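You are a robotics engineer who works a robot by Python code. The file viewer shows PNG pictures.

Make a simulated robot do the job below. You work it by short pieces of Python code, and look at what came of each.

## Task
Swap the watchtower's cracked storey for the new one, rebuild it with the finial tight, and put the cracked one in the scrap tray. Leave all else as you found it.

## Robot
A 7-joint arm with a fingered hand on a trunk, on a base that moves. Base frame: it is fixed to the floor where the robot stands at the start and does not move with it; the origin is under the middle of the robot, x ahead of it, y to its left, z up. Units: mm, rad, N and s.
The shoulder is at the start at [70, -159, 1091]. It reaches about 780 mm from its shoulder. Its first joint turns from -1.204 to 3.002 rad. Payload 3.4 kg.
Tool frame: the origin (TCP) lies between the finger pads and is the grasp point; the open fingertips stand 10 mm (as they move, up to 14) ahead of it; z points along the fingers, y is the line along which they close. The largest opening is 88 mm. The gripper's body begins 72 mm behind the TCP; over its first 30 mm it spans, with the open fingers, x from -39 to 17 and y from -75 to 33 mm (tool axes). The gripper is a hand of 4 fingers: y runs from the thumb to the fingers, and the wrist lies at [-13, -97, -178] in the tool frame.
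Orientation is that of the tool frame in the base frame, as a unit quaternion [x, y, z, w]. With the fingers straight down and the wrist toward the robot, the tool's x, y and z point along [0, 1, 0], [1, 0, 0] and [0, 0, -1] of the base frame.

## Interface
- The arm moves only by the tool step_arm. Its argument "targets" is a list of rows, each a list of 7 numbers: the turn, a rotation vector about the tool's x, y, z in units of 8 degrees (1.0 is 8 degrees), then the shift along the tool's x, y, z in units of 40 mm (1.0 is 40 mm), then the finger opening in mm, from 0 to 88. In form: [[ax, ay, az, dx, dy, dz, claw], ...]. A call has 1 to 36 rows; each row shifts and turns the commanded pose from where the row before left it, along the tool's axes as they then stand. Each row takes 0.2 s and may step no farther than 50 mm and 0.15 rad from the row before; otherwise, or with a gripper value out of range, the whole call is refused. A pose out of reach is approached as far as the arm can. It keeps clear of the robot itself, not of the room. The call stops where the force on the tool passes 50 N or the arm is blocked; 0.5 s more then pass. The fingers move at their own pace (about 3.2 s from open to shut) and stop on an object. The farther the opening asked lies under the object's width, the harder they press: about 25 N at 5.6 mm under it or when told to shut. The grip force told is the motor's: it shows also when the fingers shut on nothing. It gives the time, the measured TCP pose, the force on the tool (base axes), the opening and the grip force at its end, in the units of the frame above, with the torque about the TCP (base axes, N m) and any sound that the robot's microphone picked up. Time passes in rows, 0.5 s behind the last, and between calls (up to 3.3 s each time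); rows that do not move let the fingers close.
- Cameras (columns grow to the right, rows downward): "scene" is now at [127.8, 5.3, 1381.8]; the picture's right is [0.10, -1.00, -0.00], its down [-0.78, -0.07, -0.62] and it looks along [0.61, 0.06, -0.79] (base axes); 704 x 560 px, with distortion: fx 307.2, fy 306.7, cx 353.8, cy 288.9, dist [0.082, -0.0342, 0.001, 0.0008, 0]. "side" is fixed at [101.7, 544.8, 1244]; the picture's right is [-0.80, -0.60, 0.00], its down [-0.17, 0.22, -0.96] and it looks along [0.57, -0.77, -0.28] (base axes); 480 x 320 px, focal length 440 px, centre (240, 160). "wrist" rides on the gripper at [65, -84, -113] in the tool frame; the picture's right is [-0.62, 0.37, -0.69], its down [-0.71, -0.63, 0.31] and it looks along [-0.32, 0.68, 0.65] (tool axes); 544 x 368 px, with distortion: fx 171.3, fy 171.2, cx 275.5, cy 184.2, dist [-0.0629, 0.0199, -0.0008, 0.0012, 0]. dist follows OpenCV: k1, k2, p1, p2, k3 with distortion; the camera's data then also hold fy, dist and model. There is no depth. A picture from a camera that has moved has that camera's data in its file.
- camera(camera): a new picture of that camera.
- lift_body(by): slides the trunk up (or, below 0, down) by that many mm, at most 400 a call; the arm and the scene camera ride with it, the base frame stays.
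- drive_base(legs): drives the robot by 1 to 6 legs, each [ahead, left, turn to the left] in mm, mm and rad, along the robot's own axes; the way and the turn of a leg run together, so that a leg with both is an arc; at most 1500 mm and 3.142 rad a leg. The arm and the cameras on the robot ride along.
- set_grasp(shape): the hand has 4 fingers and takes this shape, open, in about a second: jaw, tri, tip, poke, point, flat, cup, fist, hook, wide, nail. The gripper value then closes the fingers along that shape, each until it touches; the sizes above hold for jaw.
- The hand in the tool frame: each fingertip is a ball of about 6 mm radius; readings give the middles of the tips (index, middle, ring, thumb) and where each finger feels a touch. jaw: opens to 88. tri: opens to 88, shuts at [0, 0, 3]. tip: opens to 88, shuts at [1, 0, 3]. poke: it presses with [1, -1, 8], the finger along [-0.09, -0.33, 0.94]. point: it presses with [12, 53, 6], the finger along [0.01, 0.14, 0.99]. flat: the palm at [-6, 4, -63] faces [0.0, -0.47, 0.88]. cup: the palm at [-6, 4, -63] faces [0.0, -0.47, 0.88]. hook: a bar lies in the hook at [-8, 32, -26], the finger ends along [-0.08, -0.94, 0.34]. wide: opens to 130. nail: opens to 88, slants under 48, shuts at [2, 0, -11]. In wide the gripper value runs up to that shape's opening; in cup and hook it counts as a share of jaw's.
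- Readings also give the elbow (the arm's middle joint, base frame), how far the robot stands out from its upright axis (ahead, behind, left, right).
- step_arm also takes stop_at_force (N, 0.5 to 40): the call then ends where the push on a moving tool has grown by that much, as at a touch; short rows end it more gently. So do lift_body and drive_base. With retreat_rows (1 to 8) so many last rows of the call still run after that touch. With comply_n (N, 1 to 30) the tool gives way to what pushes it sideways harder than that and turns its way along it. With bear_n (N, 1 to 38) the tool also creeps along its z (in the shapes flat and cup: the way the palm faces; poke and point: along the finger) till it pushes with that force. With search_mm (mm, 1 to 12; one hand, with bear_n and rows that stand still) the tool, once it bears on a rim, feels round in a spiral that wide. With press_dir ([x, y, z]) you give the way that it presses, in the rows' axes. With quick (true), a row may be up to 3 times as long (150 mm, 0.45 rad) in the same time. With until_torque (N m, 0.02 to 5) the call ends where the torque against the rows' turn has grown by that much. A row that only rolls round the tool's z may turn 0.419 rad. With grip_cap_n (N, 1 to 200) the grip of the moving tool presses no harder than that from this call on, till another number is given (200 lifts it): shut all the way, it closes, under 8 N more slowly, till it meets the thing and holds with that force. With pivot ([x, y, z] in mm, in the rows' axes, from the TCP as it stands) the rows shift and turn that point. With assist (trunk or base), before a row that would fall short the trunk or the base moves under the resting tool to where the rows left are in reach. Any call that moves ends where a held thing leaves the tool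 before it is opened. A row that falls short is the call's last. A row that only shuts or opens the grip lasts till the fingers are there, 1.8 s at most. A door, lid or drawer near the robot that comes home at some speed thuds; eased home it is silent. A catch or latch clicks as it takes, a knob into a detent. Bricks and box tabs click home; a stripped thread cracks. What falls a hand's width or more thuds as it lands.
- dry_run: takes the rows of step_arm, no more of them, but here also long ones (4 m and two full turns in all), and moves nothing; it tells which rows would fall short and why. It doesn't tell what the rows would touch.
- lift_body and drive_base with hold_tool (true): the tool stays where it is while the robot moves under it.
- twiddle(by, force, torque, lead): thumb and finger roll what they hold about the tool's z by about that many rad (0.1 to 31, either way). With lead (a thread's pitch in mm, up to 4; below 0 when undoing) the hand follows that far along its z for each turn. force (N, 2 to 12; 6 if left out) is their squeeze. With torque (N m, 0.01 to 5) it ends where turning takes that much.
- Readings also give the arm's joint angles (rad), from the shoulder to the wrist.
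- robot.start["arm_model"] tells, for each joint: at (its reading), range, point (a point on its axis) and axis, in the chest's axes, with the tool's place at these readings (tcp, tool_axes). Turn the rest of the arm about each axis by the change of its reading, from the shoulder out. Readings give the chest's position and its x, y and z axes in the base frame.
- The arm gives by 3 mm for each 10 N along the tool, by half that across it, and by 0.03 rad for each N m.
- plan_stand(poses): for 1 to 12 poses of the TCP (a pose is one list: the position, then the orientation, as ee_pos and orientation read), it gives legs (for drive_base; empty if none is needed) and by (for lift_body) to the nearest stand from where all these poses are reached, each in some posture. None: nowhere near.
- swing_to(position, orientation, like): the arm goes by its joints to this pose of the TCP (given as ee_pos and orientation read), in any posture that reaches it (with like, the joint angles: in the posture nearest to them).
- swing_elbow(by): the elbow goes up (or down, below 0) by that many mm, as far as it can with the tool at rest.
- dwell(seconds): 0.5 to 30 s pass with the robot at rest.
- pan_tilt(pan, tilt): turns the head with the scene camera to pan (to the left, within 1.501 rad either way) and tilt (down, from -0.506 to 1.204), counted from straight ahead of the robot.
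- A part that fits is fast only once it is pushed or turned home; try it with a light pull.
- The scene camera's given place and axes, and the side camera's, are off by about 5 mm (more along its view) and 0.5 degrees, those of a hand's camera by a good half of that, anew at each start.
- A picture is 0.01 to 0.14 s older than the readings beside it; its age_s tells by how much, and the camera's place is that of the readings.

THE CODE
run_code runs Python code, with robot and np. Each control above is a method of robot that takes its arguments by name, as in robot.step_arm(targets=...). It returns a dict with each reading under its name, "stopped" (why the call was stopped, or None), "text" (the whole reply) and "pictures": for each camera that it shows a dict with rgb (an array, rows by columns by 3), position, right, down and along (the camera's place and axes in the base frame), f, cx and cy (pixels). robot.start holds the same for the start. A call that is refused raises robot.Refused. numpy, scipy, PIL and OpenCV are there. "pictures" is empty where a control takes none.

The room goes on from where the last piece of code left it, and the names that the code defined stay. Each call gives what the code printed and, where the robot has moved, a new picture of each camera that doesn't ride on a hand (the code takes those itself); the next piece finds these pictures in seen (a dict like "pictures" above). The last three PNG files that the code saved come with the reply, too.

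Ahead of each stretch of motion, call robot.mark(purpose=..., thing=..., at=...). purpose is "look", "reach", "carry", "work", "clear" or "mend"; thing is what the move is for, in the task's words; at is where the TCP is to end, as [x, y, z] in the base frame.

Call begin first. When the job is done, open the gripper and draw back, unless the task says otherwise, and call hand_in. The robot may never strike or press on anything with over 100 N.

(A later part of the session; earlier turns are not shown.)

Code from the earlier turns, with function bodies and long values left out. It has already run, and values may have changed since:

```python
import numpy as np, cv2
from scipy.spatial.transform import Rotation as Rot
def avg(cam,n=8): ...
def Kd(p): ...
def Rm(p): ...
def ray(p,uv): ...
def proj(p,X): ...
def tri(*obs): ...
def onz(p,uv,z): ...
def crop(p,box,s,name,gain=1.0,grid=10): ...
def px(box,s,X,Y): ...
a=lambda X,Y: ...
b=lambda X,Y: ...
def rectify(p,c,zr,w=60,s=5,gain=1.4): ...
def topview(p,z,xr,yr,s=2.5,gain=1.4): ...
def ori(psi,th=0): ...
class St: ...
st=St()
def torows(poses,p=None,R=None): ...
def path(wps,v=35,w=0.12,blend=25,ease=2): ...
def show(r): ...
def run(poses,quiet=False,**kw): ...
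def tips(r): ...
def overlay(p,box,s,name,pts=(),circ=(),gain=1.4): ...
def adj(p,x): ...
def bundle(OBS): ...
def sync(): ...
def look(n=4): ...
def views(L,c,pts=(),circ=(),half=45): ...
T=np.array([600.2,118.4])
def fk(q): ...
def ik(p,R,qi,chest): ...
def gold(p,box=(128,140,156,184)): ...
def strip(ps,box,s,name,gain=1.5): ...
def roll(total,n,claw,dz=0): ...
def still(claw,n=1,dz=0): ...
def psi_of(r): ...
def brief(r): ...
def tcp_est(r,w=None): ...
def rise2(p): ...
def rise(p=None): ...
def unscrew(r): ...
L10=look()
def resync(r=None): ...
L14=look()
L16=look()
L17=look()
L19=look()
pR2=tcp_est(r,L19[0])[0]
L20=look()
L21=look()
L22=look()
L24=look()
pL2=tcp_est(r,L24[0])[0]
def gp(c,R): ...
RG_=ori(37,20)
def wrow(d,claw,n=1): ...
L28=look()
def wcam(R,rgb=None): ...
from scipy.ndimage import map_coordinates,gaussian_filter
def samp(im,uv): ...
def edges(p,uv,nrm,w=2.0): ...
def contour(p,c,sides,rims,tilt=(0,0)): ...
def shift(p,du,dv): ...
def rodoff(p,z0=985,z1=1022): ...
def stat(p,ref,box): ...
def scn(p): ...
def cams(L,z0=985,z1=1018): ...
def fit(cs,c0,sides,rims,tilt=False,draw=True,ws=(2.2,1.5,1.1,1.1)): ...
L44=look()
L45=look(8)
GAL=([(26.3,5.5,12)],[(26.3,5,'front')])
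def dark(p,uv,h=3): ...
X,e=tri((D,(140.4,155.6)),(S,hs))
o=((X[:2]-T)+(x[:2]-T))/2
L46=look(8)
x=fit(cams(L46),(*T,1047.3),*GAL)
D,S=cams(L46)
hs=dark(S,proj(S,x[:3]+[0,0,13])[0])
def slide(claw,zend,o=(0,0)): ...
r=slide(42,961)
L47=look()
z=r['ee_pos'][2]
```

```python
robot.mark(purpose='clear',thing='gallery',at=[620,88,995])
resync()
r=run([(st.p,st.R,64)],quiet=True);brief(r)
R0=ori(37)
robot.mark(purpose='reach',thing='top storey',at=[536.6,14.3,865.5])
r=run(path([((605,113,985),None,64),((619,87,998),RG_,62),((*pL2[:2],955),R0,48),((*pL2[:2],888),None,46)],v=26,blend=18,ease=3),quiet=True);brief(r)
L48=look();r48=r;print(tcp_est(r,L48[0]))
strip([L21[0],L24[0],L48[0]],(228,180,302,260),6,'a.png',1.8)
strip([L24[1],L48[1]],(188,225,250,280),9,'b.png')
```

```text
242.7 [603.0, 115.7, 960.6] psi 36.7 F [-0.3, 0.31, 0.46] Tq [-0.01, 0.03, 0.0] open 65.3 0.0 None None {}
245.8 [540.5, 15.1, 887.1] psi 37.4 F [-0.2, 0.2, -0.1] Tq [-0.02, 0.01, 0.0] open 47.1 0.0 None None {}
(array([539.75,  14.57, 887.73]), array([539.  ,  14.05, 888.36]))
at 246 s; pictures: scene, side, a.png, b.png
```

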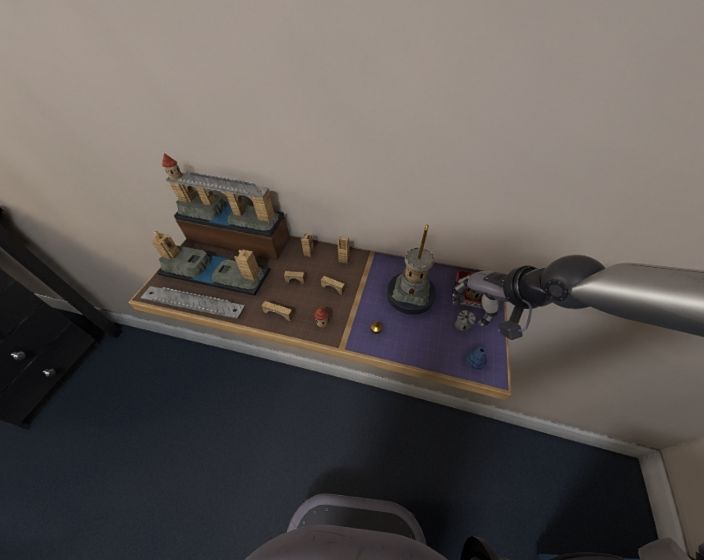

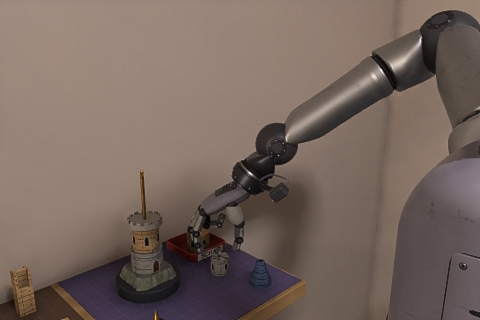

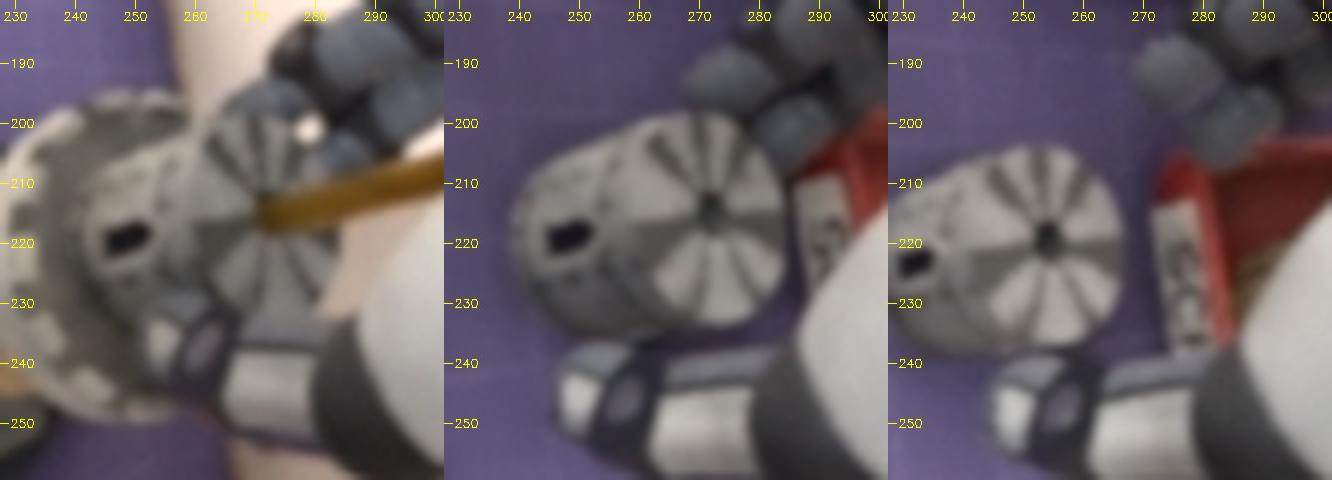

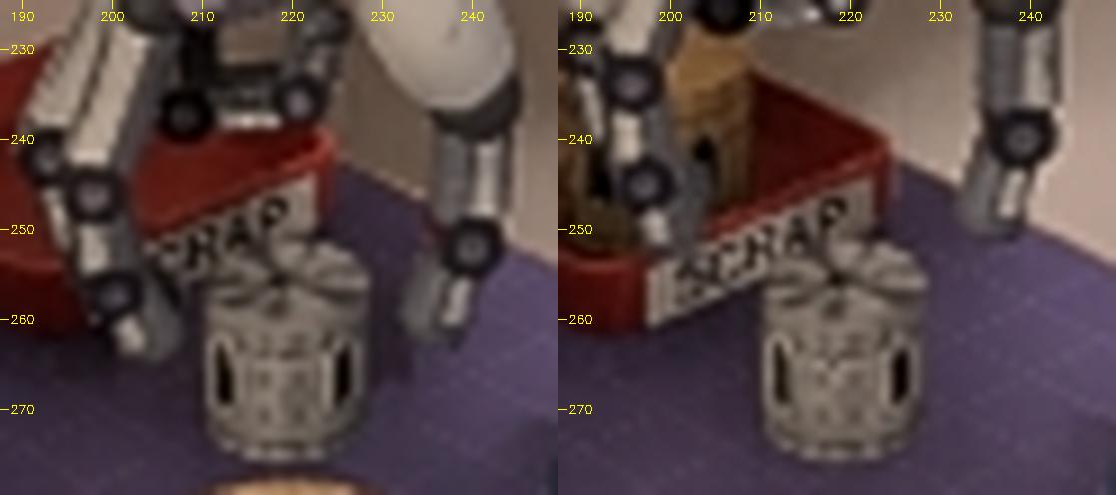

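```python
d=onz(wcam(R0),(254,219.5),-14)-onz(wcam(R0),(272.1,214.6),8.2);print(d)
resync()
r=run(path([(st.p+d,R0,41)],v=8),quiet=True);brief(r)
L49=look();hs=dark(L49[0],(272,214.6));print(hs,dark(L24[0],(272,214.6)))
assert np.linalg.norm(hs-[272,214.6])<2
r=robot.step_arm(targets=still(21,3));brief(r);st.g=21
L50=look()
assert r.get('touch') and sum(t is not None for t in r['touch'])==3
robot.mark(purpose='carry',thing='top storey',at=[601,118.5,985])
resync()
r=run(path([((st.p[0],st.p[1],960),R0,None),((562,55,1080),None,None),((600.8,118.4,1085),None,None),((600.8,118.4,1072),None,None)],v=26,blend=30,ease=3),quiet=True);brief(r)
L51=look(8);print(tcp_est(r,L51[0]))
LAN=([(15.4,0,12)],[(15.4,0,'front'),(15.4,28,'back')])
x=fit(cams(L51),(*T,1051.5),*LAN);fit(cams(L51),(*T,1051.5),*LAN,tilt=True,draw=False)
strip([L49[0],L50[0],L51[0]],(228,180,302,260),6,'b.png',1.6)
```

```text
[ -3.03   0.09 -22.2 ]
247.3 [534.9, 12.2, 865.2] psi 36.9 F [-0.3, 0.3, -1.3] Tq [0.0, 0.0, 0.0] open 41.1 0.1 None None {}
[273.07 213.62] [271.9  214.47]
249.1 [535.0, 12.1, 865.3] psi 36.9 F [0.15, -0.2, 0.0] Tq [0.04, 0.01, 0.01] open 24.5 5.7 [[7.2, 14.2, 2.8], [-5.5, 12.1, 2.8], None, [1.0, -16.2, 3.2]] None {}
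252.8 [599.8, 118.9, 1071.1] psi 36.8 F [0.6, -0.4, -0.4] Tq [0.02, 0.02, 0.02] open 24.4 5.6 [[7.3, 13.6, 2.6], [-4.8, 12.7, 2.9], None, [2.3, -15.2, 2.5]] None {}
(array([ 600.19,  119.86, 1071.48]), array([ 600.57,  120.82, 1071.86]))
fit: off [-2.11  2.6 ] z 1051.9 dr -0.22 tilt [0. 0.] rms 0.31
fit: off [-3.46  3.52] z 1052.6 dr -0.33 tilt [3.51 4.74] rms 0.30
at 253 s; pictures: scene, side, a.png, b.png
```

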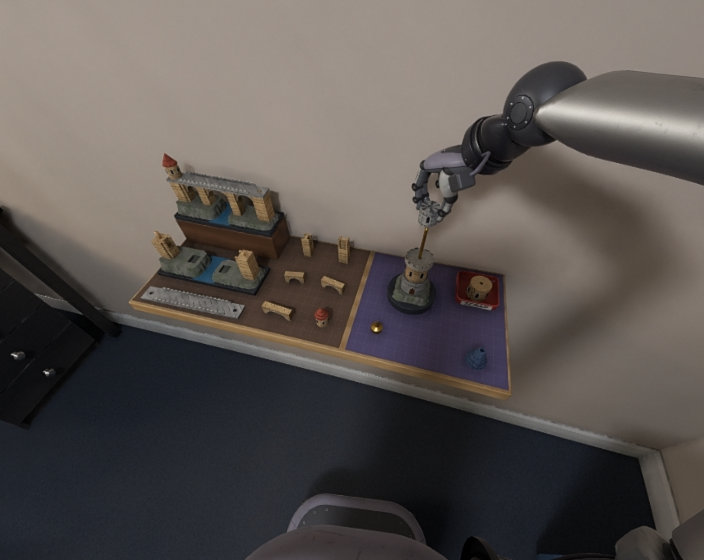

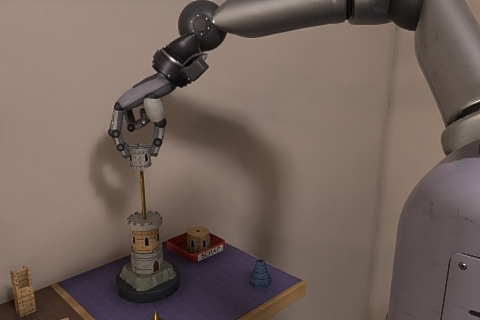

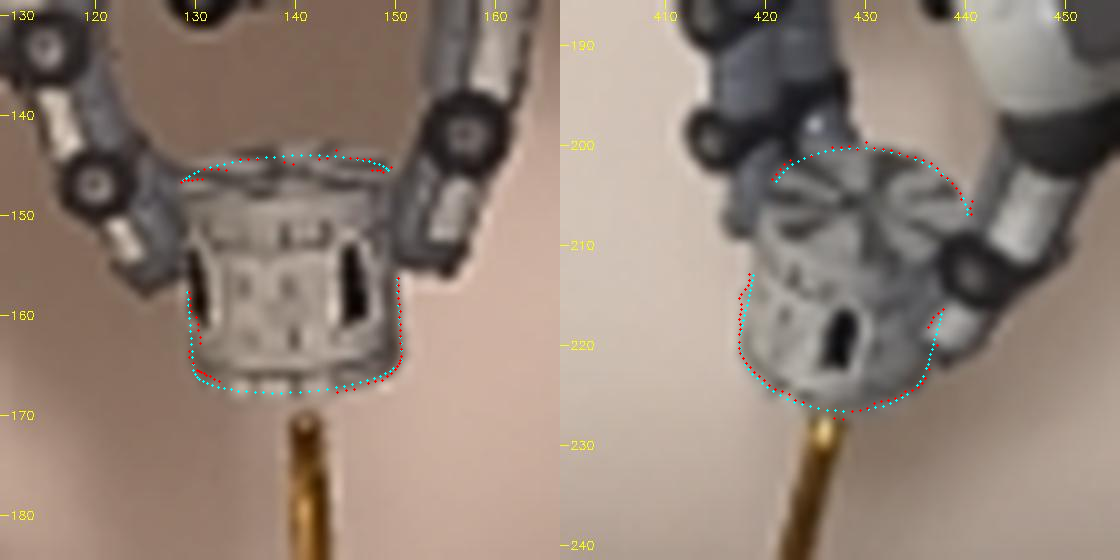

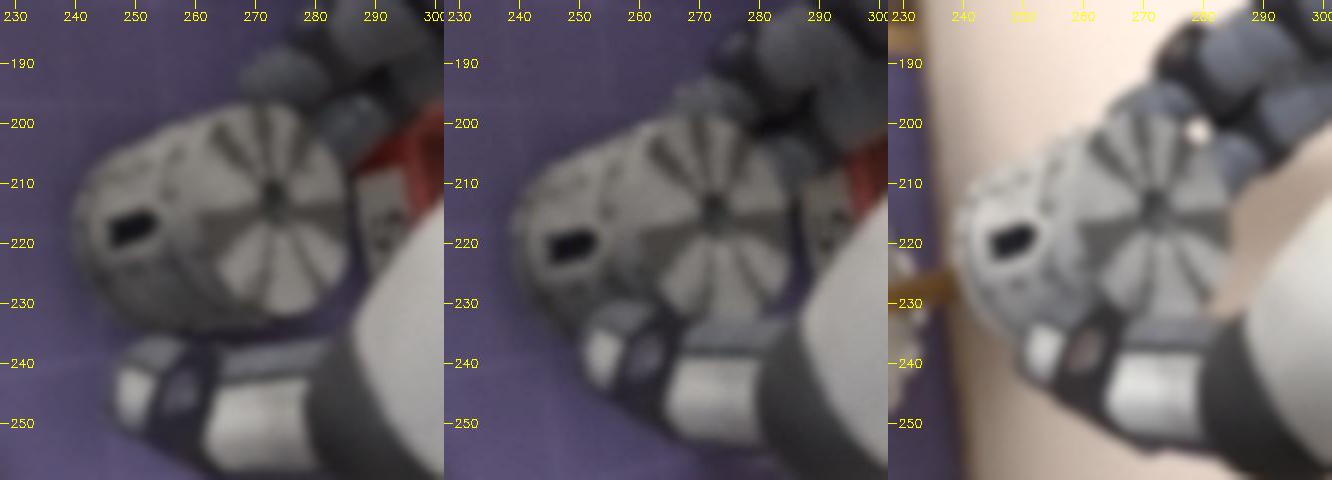

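```python
st.R=Rot.from_quat(r['orientation'])
r=robot.step_arm(targets=wrow((1.1,-1.25,-2.5),21,2));brief(r)
L52=look(8);x=fit(cams(L52),(*T,1047),*LAN);fit(cams(L52),(*T,1047),*LAN,tilt=True,draw='b.png')
print('ref');fit(cams(L22),(*T,1066),*LAN,draw=False);fit(cams(L22),(*T,1066),*LAN,tilt=True,draw=False)
print('on rod');fit(cams(L20,1000,1018),(*T,964),*LAN,draw=False);
```

```text
253.8 [603.2, 116.2, 1066.8] psi 36.8 F [-0.1, 0.4, -0.3] Tq [0.02, 0.01, 0.0] open 22.7 4.6 [[7.0, 14.3, 3.3], [-4.0, 13.6, 2.6], None, [0.6, -15.5, 2.8]] None {}
fit: off [ 0.54 -0.63] z 1046.9 dr -0.08 tilt [-0.  0.] rms 0.30
fit: off [-0.06  0.35] z 1046.9 dr 0.09 tilt [9.22 2.92] rms 0.30
ref
fit: off [-5.87  3.57] z 1068.2 dr -0.91 tilt [0. 0.] rms 0.32
fit: off [-4.25  2.48] z 1066.5 dr -0.82 tilt [7.98 8.03] rms 0.27
on rod
fit: off [ 1.32 -0.91] z 961.8 dr 0.29 tilt [-0.  0.] rms 0.30
at 254 s; pictures: scene, side, a.png, b.png
```

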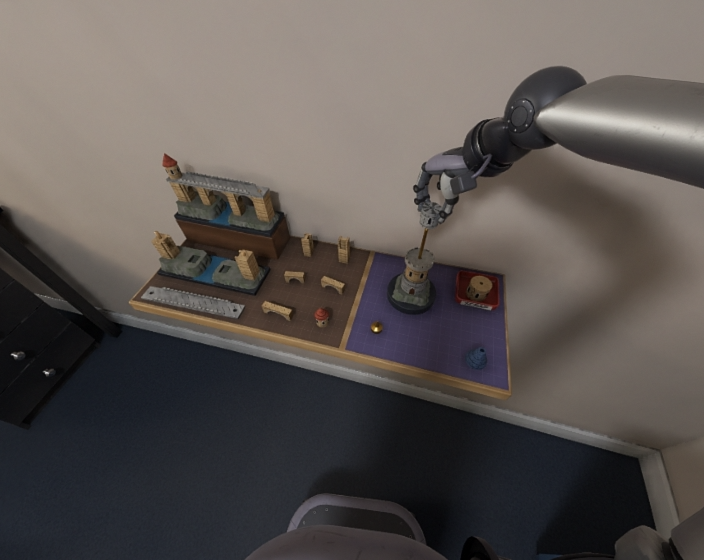

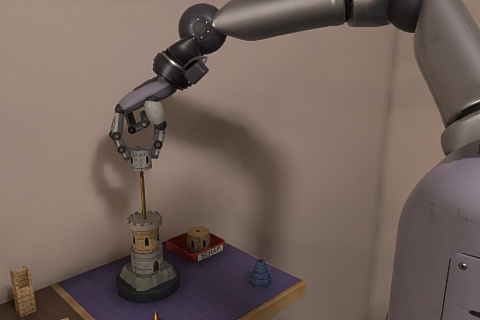

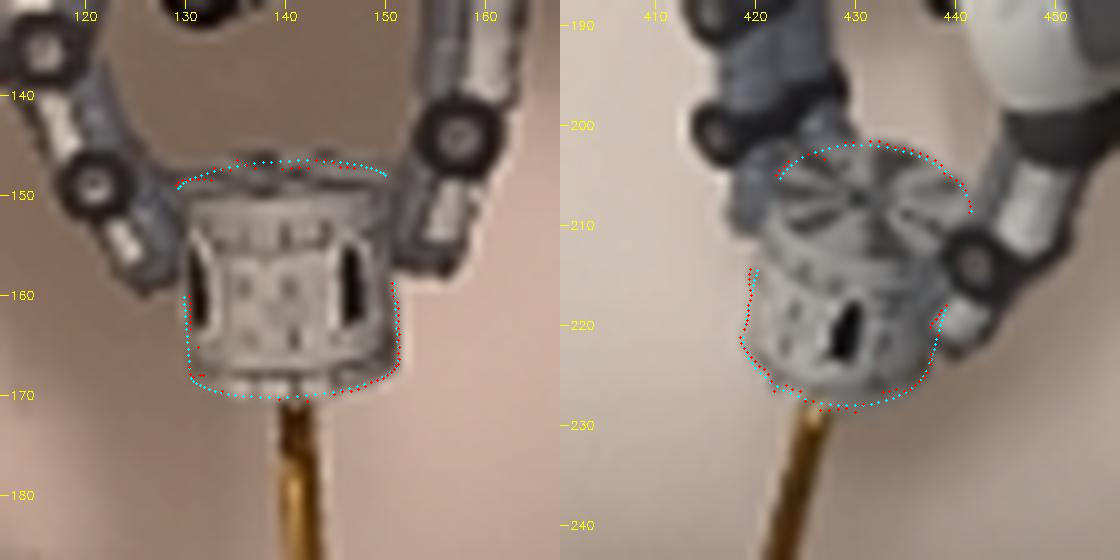

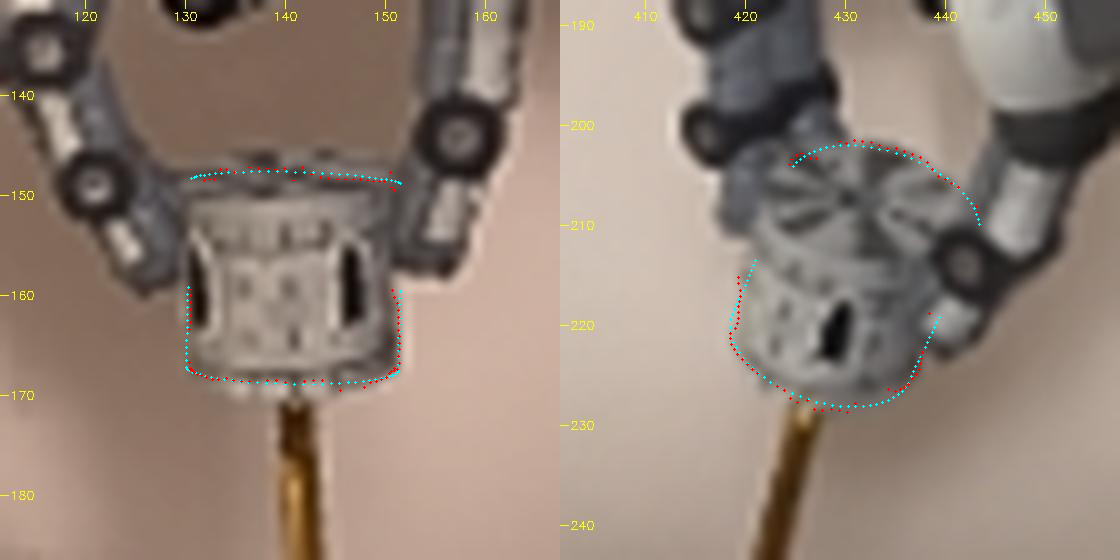

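```python
r=slide(21,984,o=(.3,-.4))
L53=look();print(tcp_est(r,L53[0]));z=r['ee_pos'][2]
views(L53[:2],(*T,z),[],[((*T,964),15.5),((*T,991.5),15.5)],half=55)
```

```text
255.6 [604.0, 117.5, 1055.3] psi 36.9 F [0.1, 0.3, -0.4] Tq [0.0, 0.02, -0.02] open 23.5 5.2 [[5.6, 13.6, 2.8], [-4.1, 13.3, 2.6], None, [2.0, -16.2, 3.0]] None {}
260.3 [603.7, 117.4, 981.6] psi 36.9 F [-1.0, 0.9, 1.0] Tq [0.01, 0.04, 0.02] open 23.5 7.7 [[6.9, 14.0, 2.6], [-5.5, 12.1, 3.0], None, [1.7, -15.8, 1.9]] stopped in row 21: the force on the tool changed by as much as was asked; the commanded pose now lies on the row's line, as far along as the tool got {}
(array([603.24, 117.4 , 982.28]), array([602.79, 117.41, 982.95]))
a (201, 154, 325, 278) 7
b (107, 171, 179, 243) 12
at 260 s; pictures: scene, side, a.png, b.png
```

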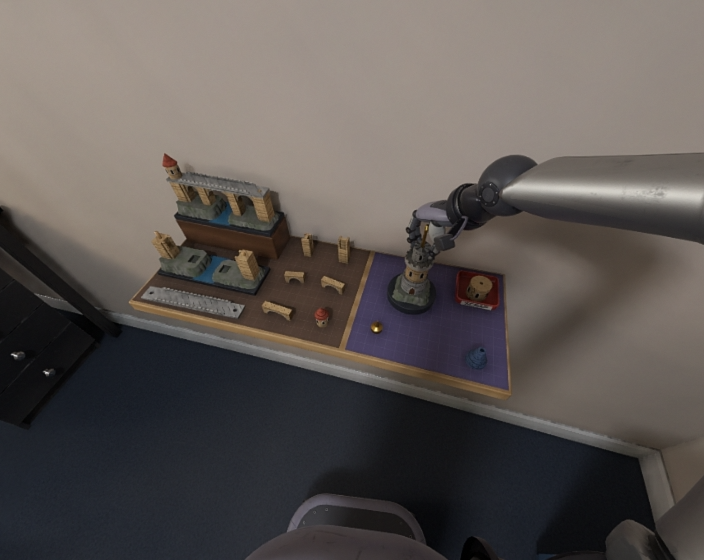

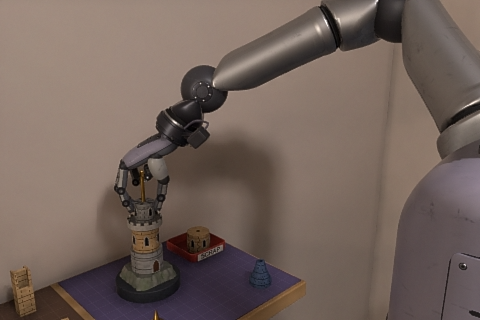

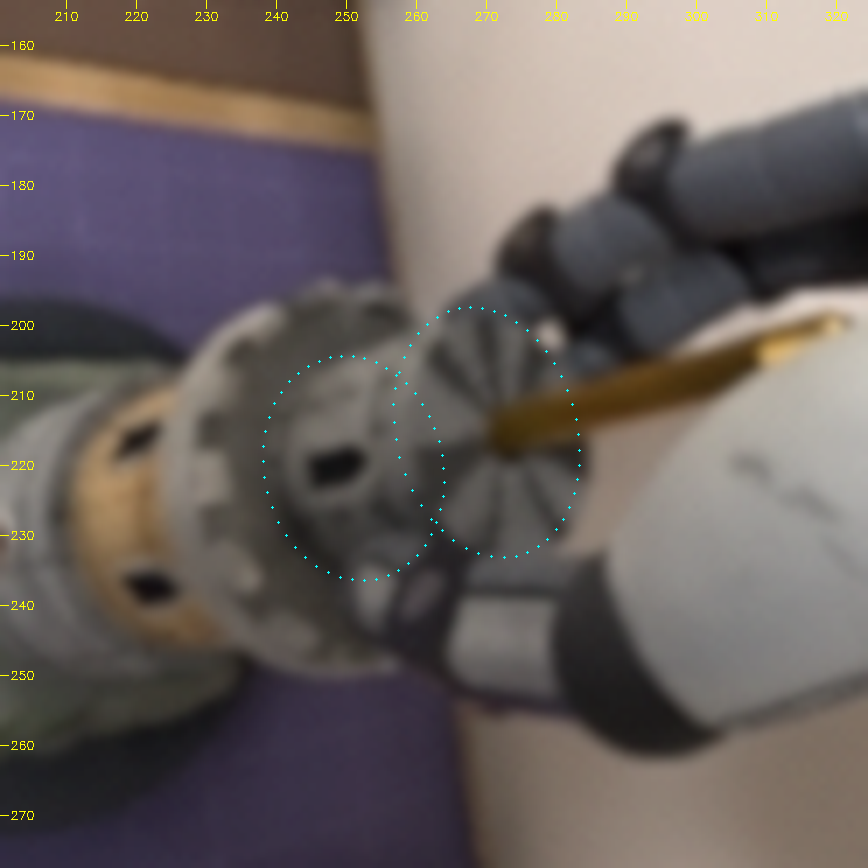

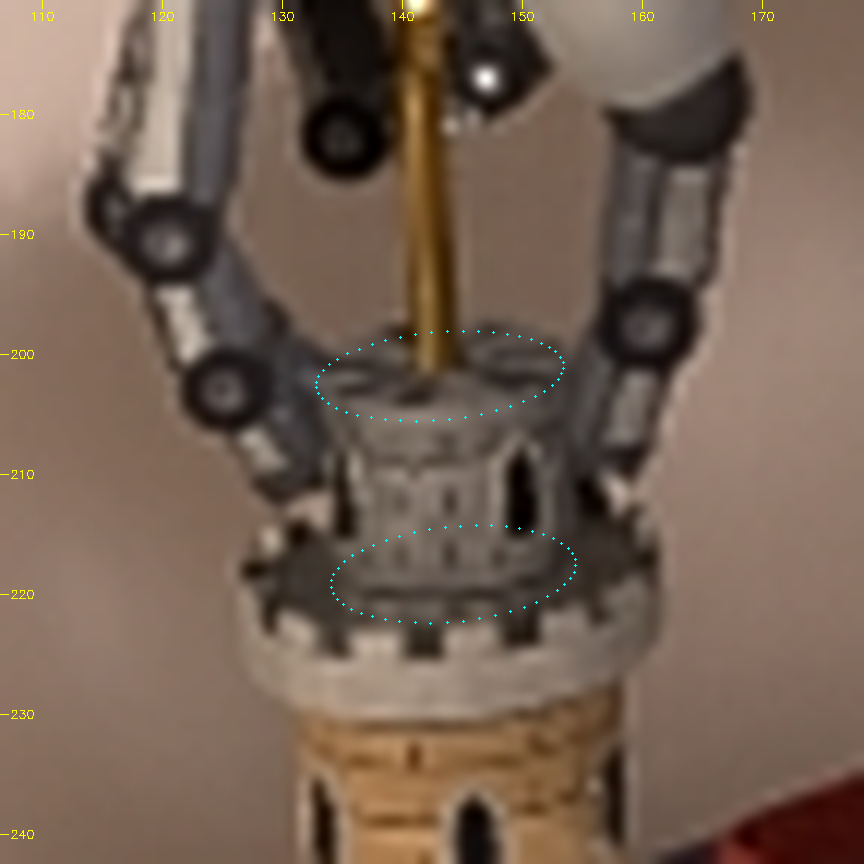

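```python
robot.mark(purpose='clear',thing='top storey',at=[602,118,1068])
resync()
r=run([(st.p,st.R,42)],quiet=True);brief(r)
R45=ori(45)
robot.mark(purpose='reach',thing='roof',at=[459,1,853])
r=run(path([((st.p[0],st.p[1],1072),None,50),((545,70,1060),None,52),((*pR2[:2],965),R45,52),((*pR2[:2],880),None,52)],v=32,blend=22,ease=3),quiet=True);brief(r)
L54=look();print(tcp_est(r,L54[0]),pR2)
strip([L17[0],L19[0],L54[0]],(225,180,305,260),5,'a.png',1.8)
strip([L19[1],L54[1]],(230,240,292,295),9,'b.png')
```

```text
261.6 [601.6, 117.1, 981.9] psi 36.9 F [-0.24, 0.0, 0.0] Tq [0.0, -0.01, 0.02] open 41.2 0.0 None None {}
265.3 [458.3, 0.4, 880.3] psi 44.7 F [1.0, -0.3, -0.6] Tq [-0.07, -0.01, 0.0] open 52.0 0.1 None None {}
(array([457.83,   0.41, 880.69]), array([457.37,   0.42, 881.08])) [459.29   0.96 852.42]
at 265 s; pictures: scene, side, a.png, b.png
```

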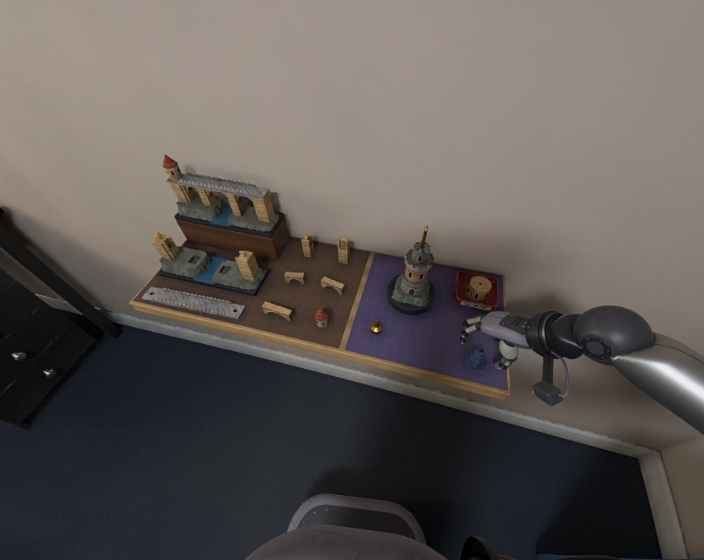

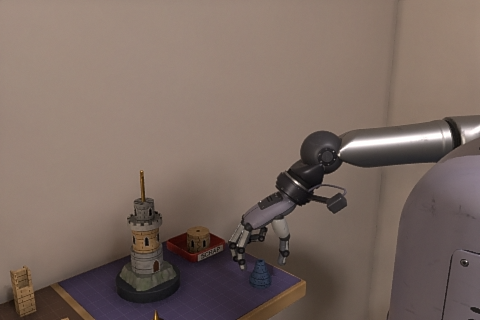

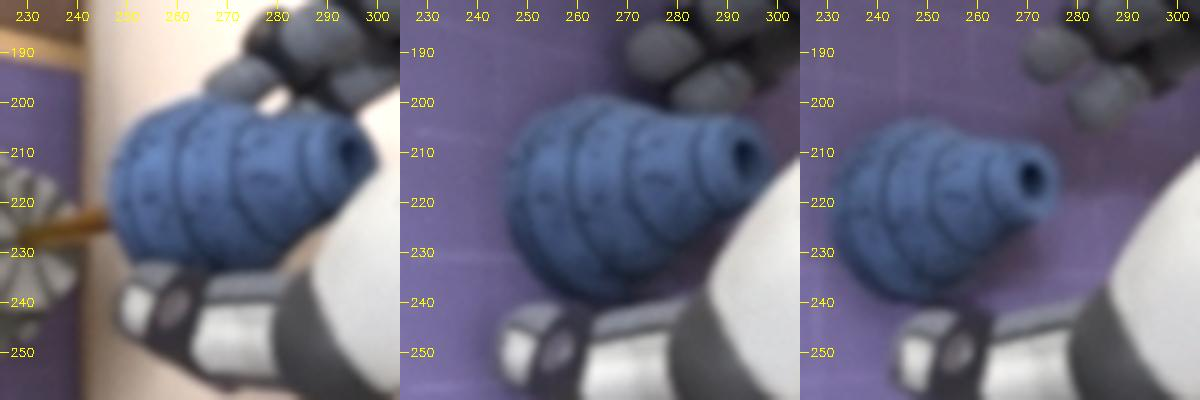

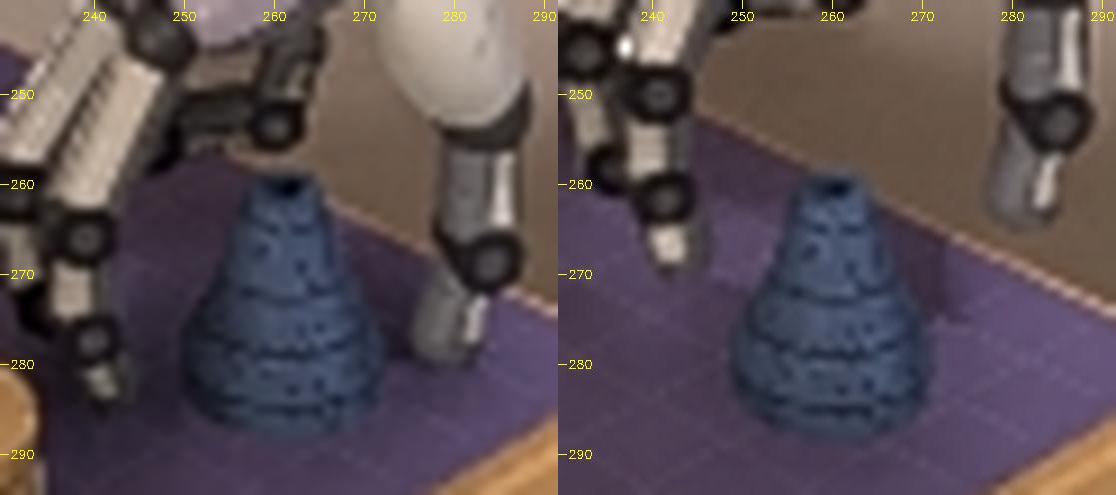

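```python
d=onz(wcam(R45),dark(L54[0],(271,215.4)),7.3)-onz(wcam(R45),dark(L17[0],(294.5,210.5)),36);print(d);d[2]=853.2-880.7
resync()
r=run(path([(st.p+d,R45,46)],v=9),quiet=True);brief(r)
L55=look();print(tcp_est(r,L55[0]))
strip([L17[0],L19[0],L55[0]],(225,180,305,260),5,'a.png',1.8)
strip([L19[1],L55[1]],(230,240,292,295),9,'b.png')
```

```text
[  2.45   1.34 -28.7 ]
267.0 [459.3, 1.4, 852.0] psi 45.2 F [0.0, -0.1, -0.3] Tq [0.01, 0.0, -0.01] open 46.9 0.1 None None {}
(array([459.26,   1.53, 852.6 ]), array([459.23,   1.66, 853.2 ]))
at 267 s; pictures: scene, side, a.png, b.png
```

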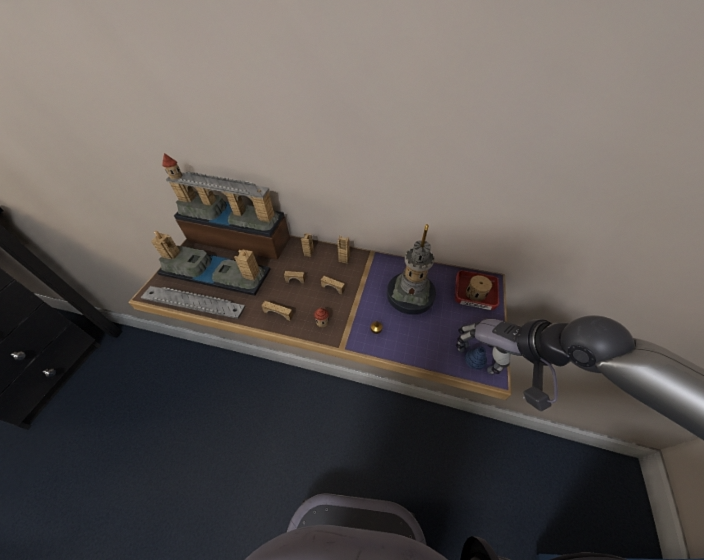

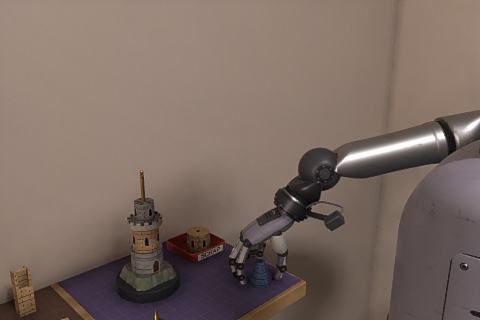

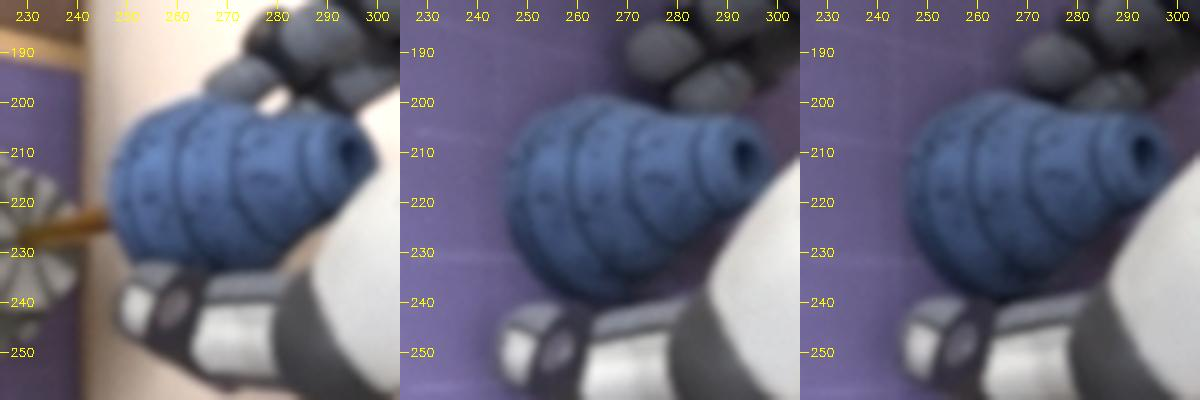

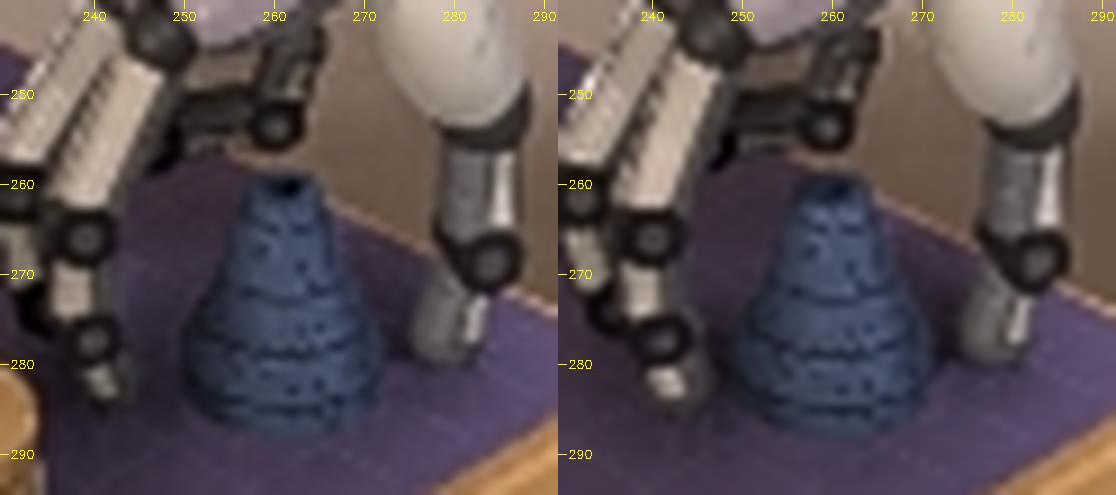

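```python
r=robot.step_arm(targets=still(27,3));brief(r);st.g=27
L56=look()
assert r.get('touch') and sum(t is not None for t in r['touch'])==3 and r['opening']<35
robot.mark(purpose='carry',thing='roof',at=[601.3,118,998])
resync()
r=run(path([((st.p[0],st.p[1],950),R45,None),((545,70,1066),None,None),((601.3,118,1072),None,None),((601.3,118,1058.5),None,None)],v=26,blend=30,ease=3),quiet=True);brief(r)
L57=look(8);print(tcp_est(r,L57[0]))
ROOF=([(18,4,10)],[(16.3,0,'front'),(6.8,43,'back')])
x=fit(cams(L17,1000,1018),(*T,1052),*ROOF,draw='b.png')
x=fit(cams(L57,1000,1018),(*T,1052),*ROOF)
strip([L17[0],L56[0],L57[0]],(225,180,305,260),5,'c.png',1.6)
```

```text
268.6 [459.2, 1.4, 851.9] psi 45.2 F [0.12, 0.1, -0.01] Tq [0.02, 0.02, -0.02] open 32.1 7.6 [[6.0, 17.8, 3.1], [-6.5, 18.4, 3.6], None, [-0.5, -16.9, 2.1]] None {}
272.5 [603.2, 119.1, 1059.7] psi 44.8 F [0.5, 0.3, 0.3] Tq [0.01, 0.02, 0.0] open 31.9 7.1 [[6.4, 18.4, 3.5], [-5.9, 17.9, 3.2], None, [0.5, -17.0, 2.4]] None {}
(array([ 602.91,  119.51, 1059.42]), array([ 602.61,  119.91, 1059.14]))
fit: off [-5.37  1.55] z 1053.7 dr -1.20 tilt [ 0. -0.] rms 0.34
fit: off [0.89 1.57] z 1052.6 dr 1.00 tilt [-0.  0.] rms 0.27
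at 272 s; pictures: scene, side, b.png, a.png, c.png
```

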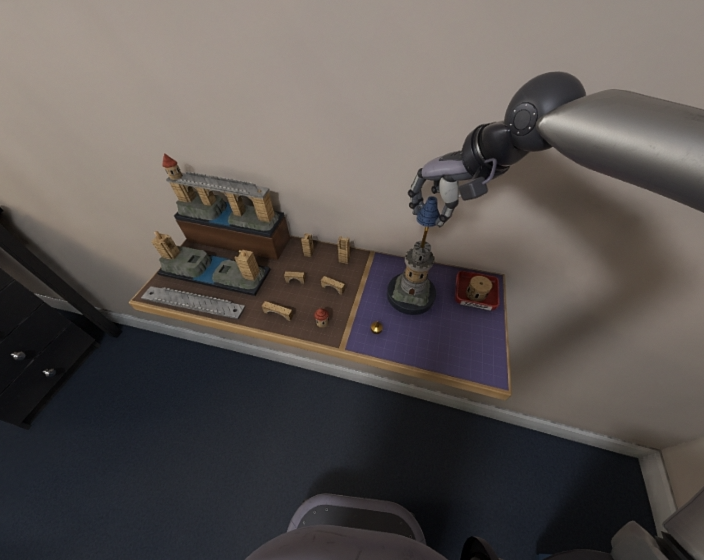

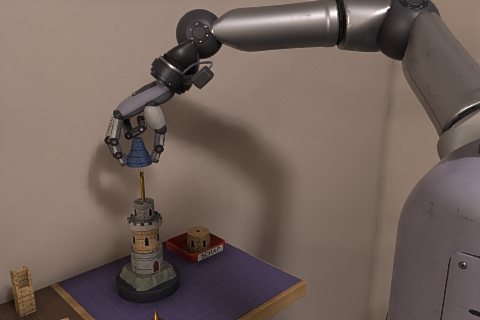

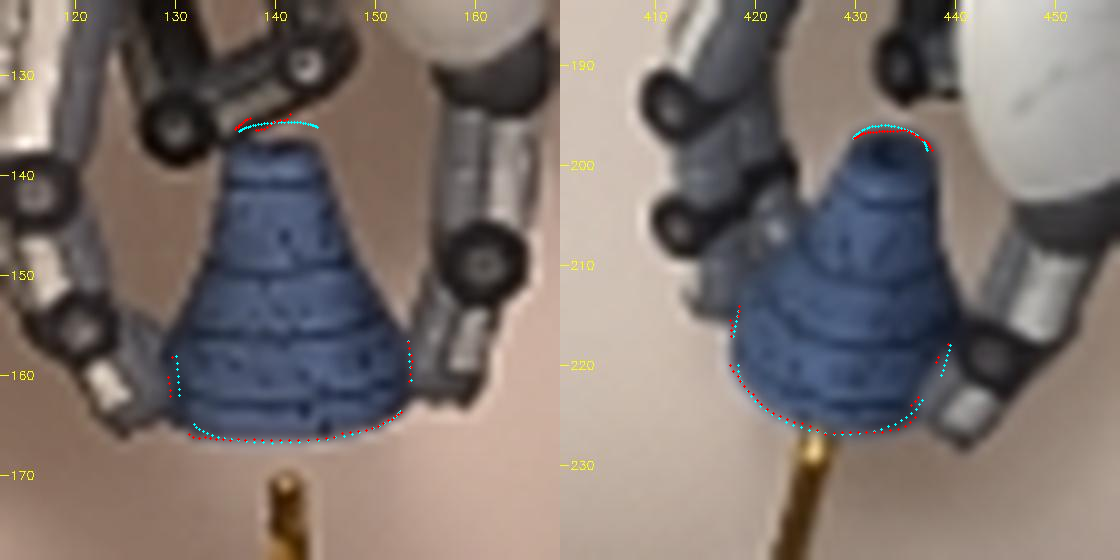

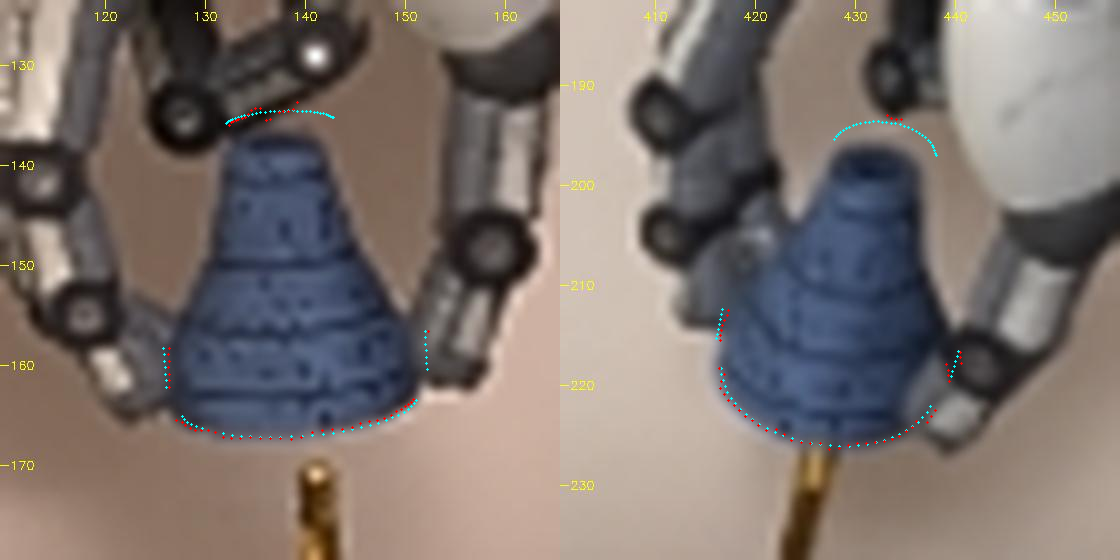

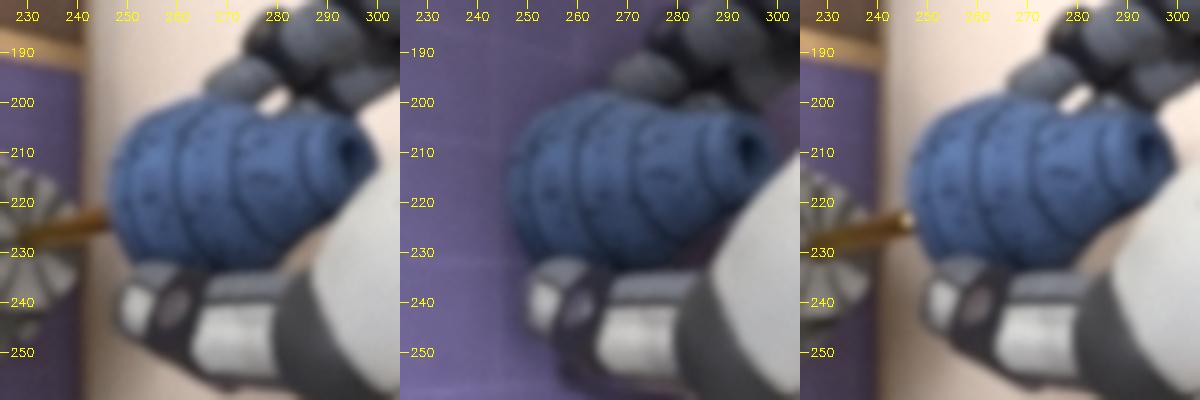

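```python
def blue(p):
    a_=p['rgb'].astype(float);v=(a_[...,2]-a_[...,0])/(a_[...,2]+a_[...,0]+5)
    q=dict(p);m=np.clip((v-.10)/.10,0,1);m=gaussian_filter(m,.6);q['rgb']=np.repeat((m*255)[...,None],3,-1).astype(np.uint8);return q
def cen(p,c):
    m=blue(p)['rgb'][...,0].astype(float);u,v=proj(p,c)[0].astype(int);h=22
    w=m[v-h:v+h,u-h:u+h];Y,X=np.mgrid[v-h:v+h,u-h:u+h];return np.array([(X*w).sum(),(Y*w).sum()])/w.sum()
def roofpos(L,z):
    D=shift(L[1],.1,0);S=shift(scn(L[2]),0,.3)
    if z>1000:S=shift(S,rodoff(S,1000,1018),0)
    X,e=tri((D,cen(D,(*T,z+15))),(S,cen(S,(*T,z+15))));print('roof',X[:2]-T,X[2],e)
    out=[]
    for p in(D,S):
        im=rectify(blue(p),T,(z-20,z+55),30,4,1.0)[...,2].astype(float);im[:,:50]=0;im[:30]=0;im[:,120]=im[:,119]
        out.append([float((im[int((55-h_-3)*4):int((55-h_+3)*4)].sum(0)*(np.arange(240)/4-30)).sum()/im[int((55-h_-3)*4):int((55-h_+3)*4)].sum()) for h_ in(16,24,34)])
    print('  lateral',np.array(out));return X
X0=roofpos(L14,991);roofpos(L10,991);roofpos(L16,991);roofpos(L17,1052);X=roofpos(L57,1052)
strip([blue(L57[1])],(115,125,165,175),8,'a.png',1);strip([blue(L57[2])],(405,185,455,235),8,'b.png',1)
```

```text
roof [-4.14  1.43] 1006.5251130314555 [1.57, 1.57]
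  lateral [[ 0.72  0.25 -0.07]
 [ 0.31  0.2   0.14]]
roof [-4.44  1.6 ] 1006.6294353729526 [1.57, 1.57]
  lateral [[ 0.58  0.4  -0.04]
 [ 0.02  0.01  0.03]]
roof [-4.51  1.31] 1006.6613134127156 [1.15, 1.15]
  lateral [[ 1.18  1.17  1.05]
 [ 0.15 -0.18  0.63]]
roof [-4.45  1.18] 1068.1744089240335 [0.3, 0.3]
  lateral [[ 1.94  1.84  1.84]
 [-0.02 -0.19  0.5 ]]
roof [-1.32  3.23] 1067.59665787321 [0.47, 0.47]
  lateral [[-1.79 -2.02 -2.47]
 [-2.33 -2.73 -2.18]]
at 272 s; pictures: a.png, b.png
```

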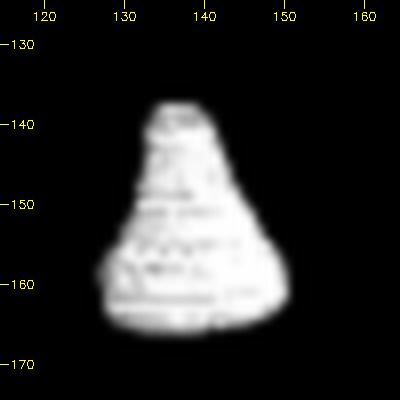

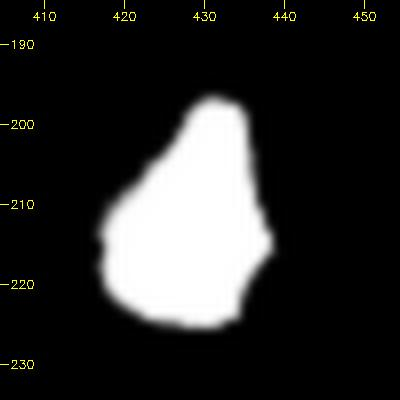

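```python
st.R=Rot.from_quat(r['orientation'])
r=robot.step_arm(targets=wrow((-.75,-.95,-2.8),27,2));brief(r)
L58=look(8);X=roofpos(L58,1046.5)
D,S=cams(L58,1000,1018);views((D,S),(*T,1055),[],[((*T,1046.5),16.3),((*T,1046.5+42),7),((*T,1053.5),18)],half=40)
```

```text
273.2 [600.6, 117.3, 1054.7] psi 44.8 F [0.2, -0.8, -0.2] Tq [-0.04, 0.0, 0.0] open 31.9 7.3 [[6.4, 17.4, 3.0], [-5.8, 17.8, 3.0], None, [-0.7, -16.9, 1.9]] None {}
roof [-2.58  0.54] 1061.6556203929497 [0.54, 0.54]
  lateral [[1.09 0.85 0.76]
 [0.21 0.23 0.6 ]]
a (113, 135, 167, 189) 16
b (403, 193, 453, 243) 18
at 273 s; pictures: scene, side, a.png, b.png
```

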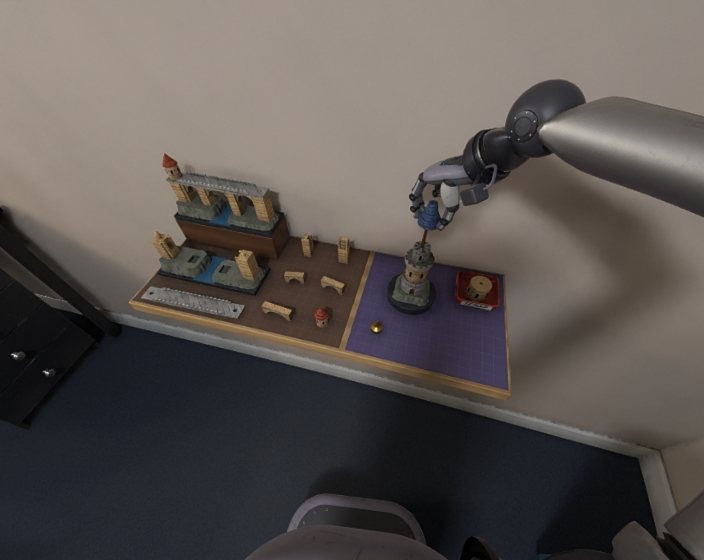

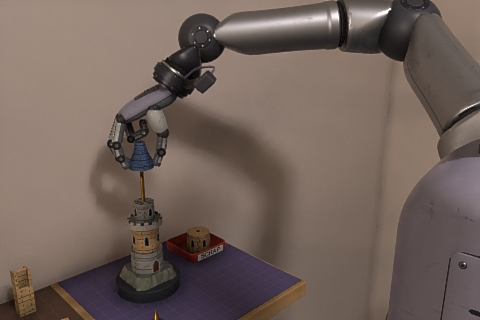

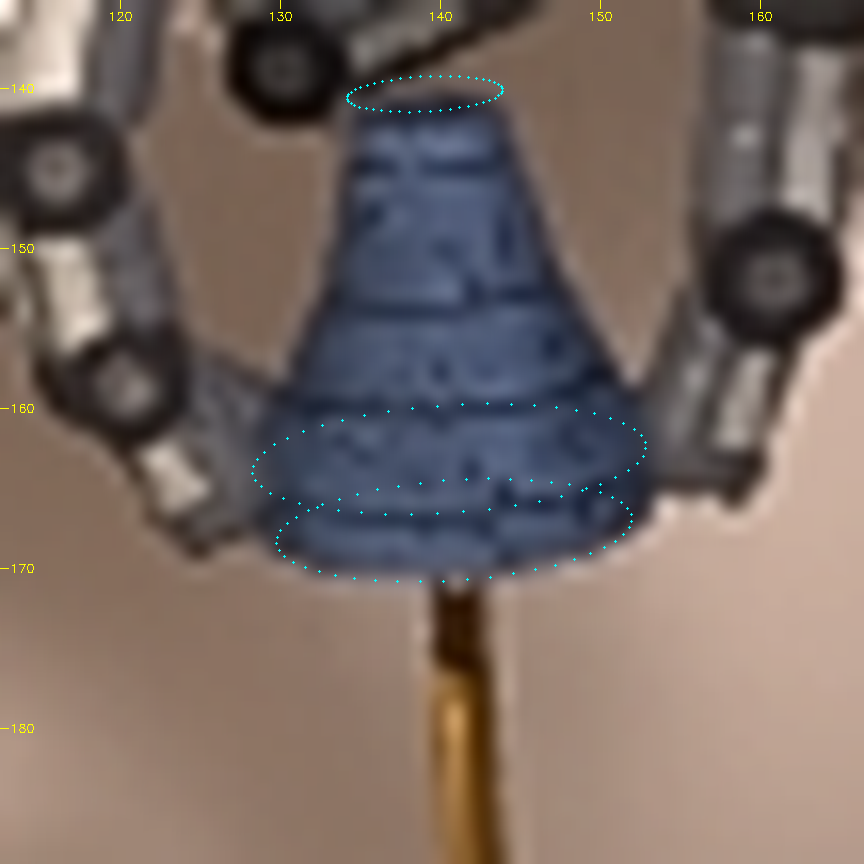

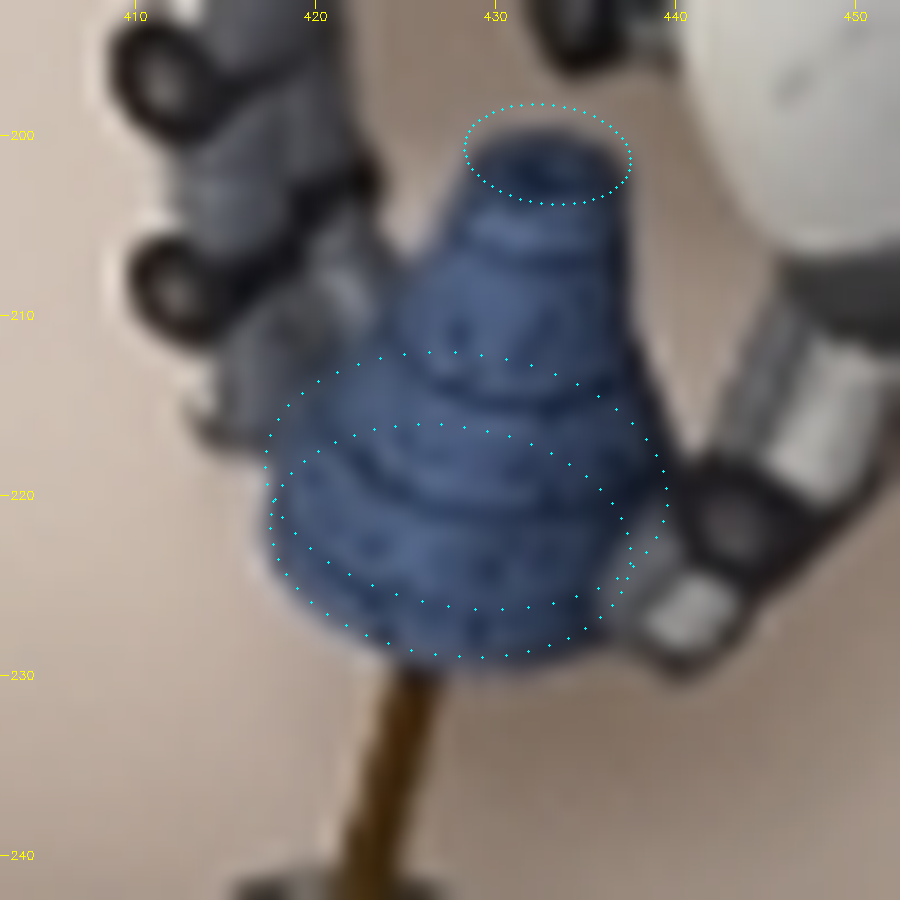

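```python
r=slide(27,998,o=(-.4,-.1))
L59=look();print(tcp_est(r,L59[0]));z=r['ee_pos'][2]
strip([L16[1],L59[1]],(110,155,175,235),8,'a.png')
```

```text
274.9 [601.2, 117.1, 1041.7] psi 44.8 F [-1.4, 1.1, -0.3] Tq [0.02, -0.01, 0.03] open 31.9 7.2 [[5.4, 17.7, 2.1], [-5.2, 16.6, 2.7], None, [0.0, -17.6, 2.0]] None {}
278.1 [601.8, 118.2, 1000.2] psi 44.8 F [-1.3, 0.8, -0.3] Tq [0.01, -0.04, 0.01] open 31.5 8.0 [[6.1, 19.4, 2.7], [-6.1, 17.3, 2.8], None, [-0.2, -17.3, 1.4]] stopped in row 13: the force on the tool changed by as much as was asked; the commanded pose now lies on the row's line, as far along as the tool got {}
(array([601.95, 118.21, 999.97]), array([602.1 , 118.22, 999.74]))
at 278 s; pictures: scene, side, a.png
```

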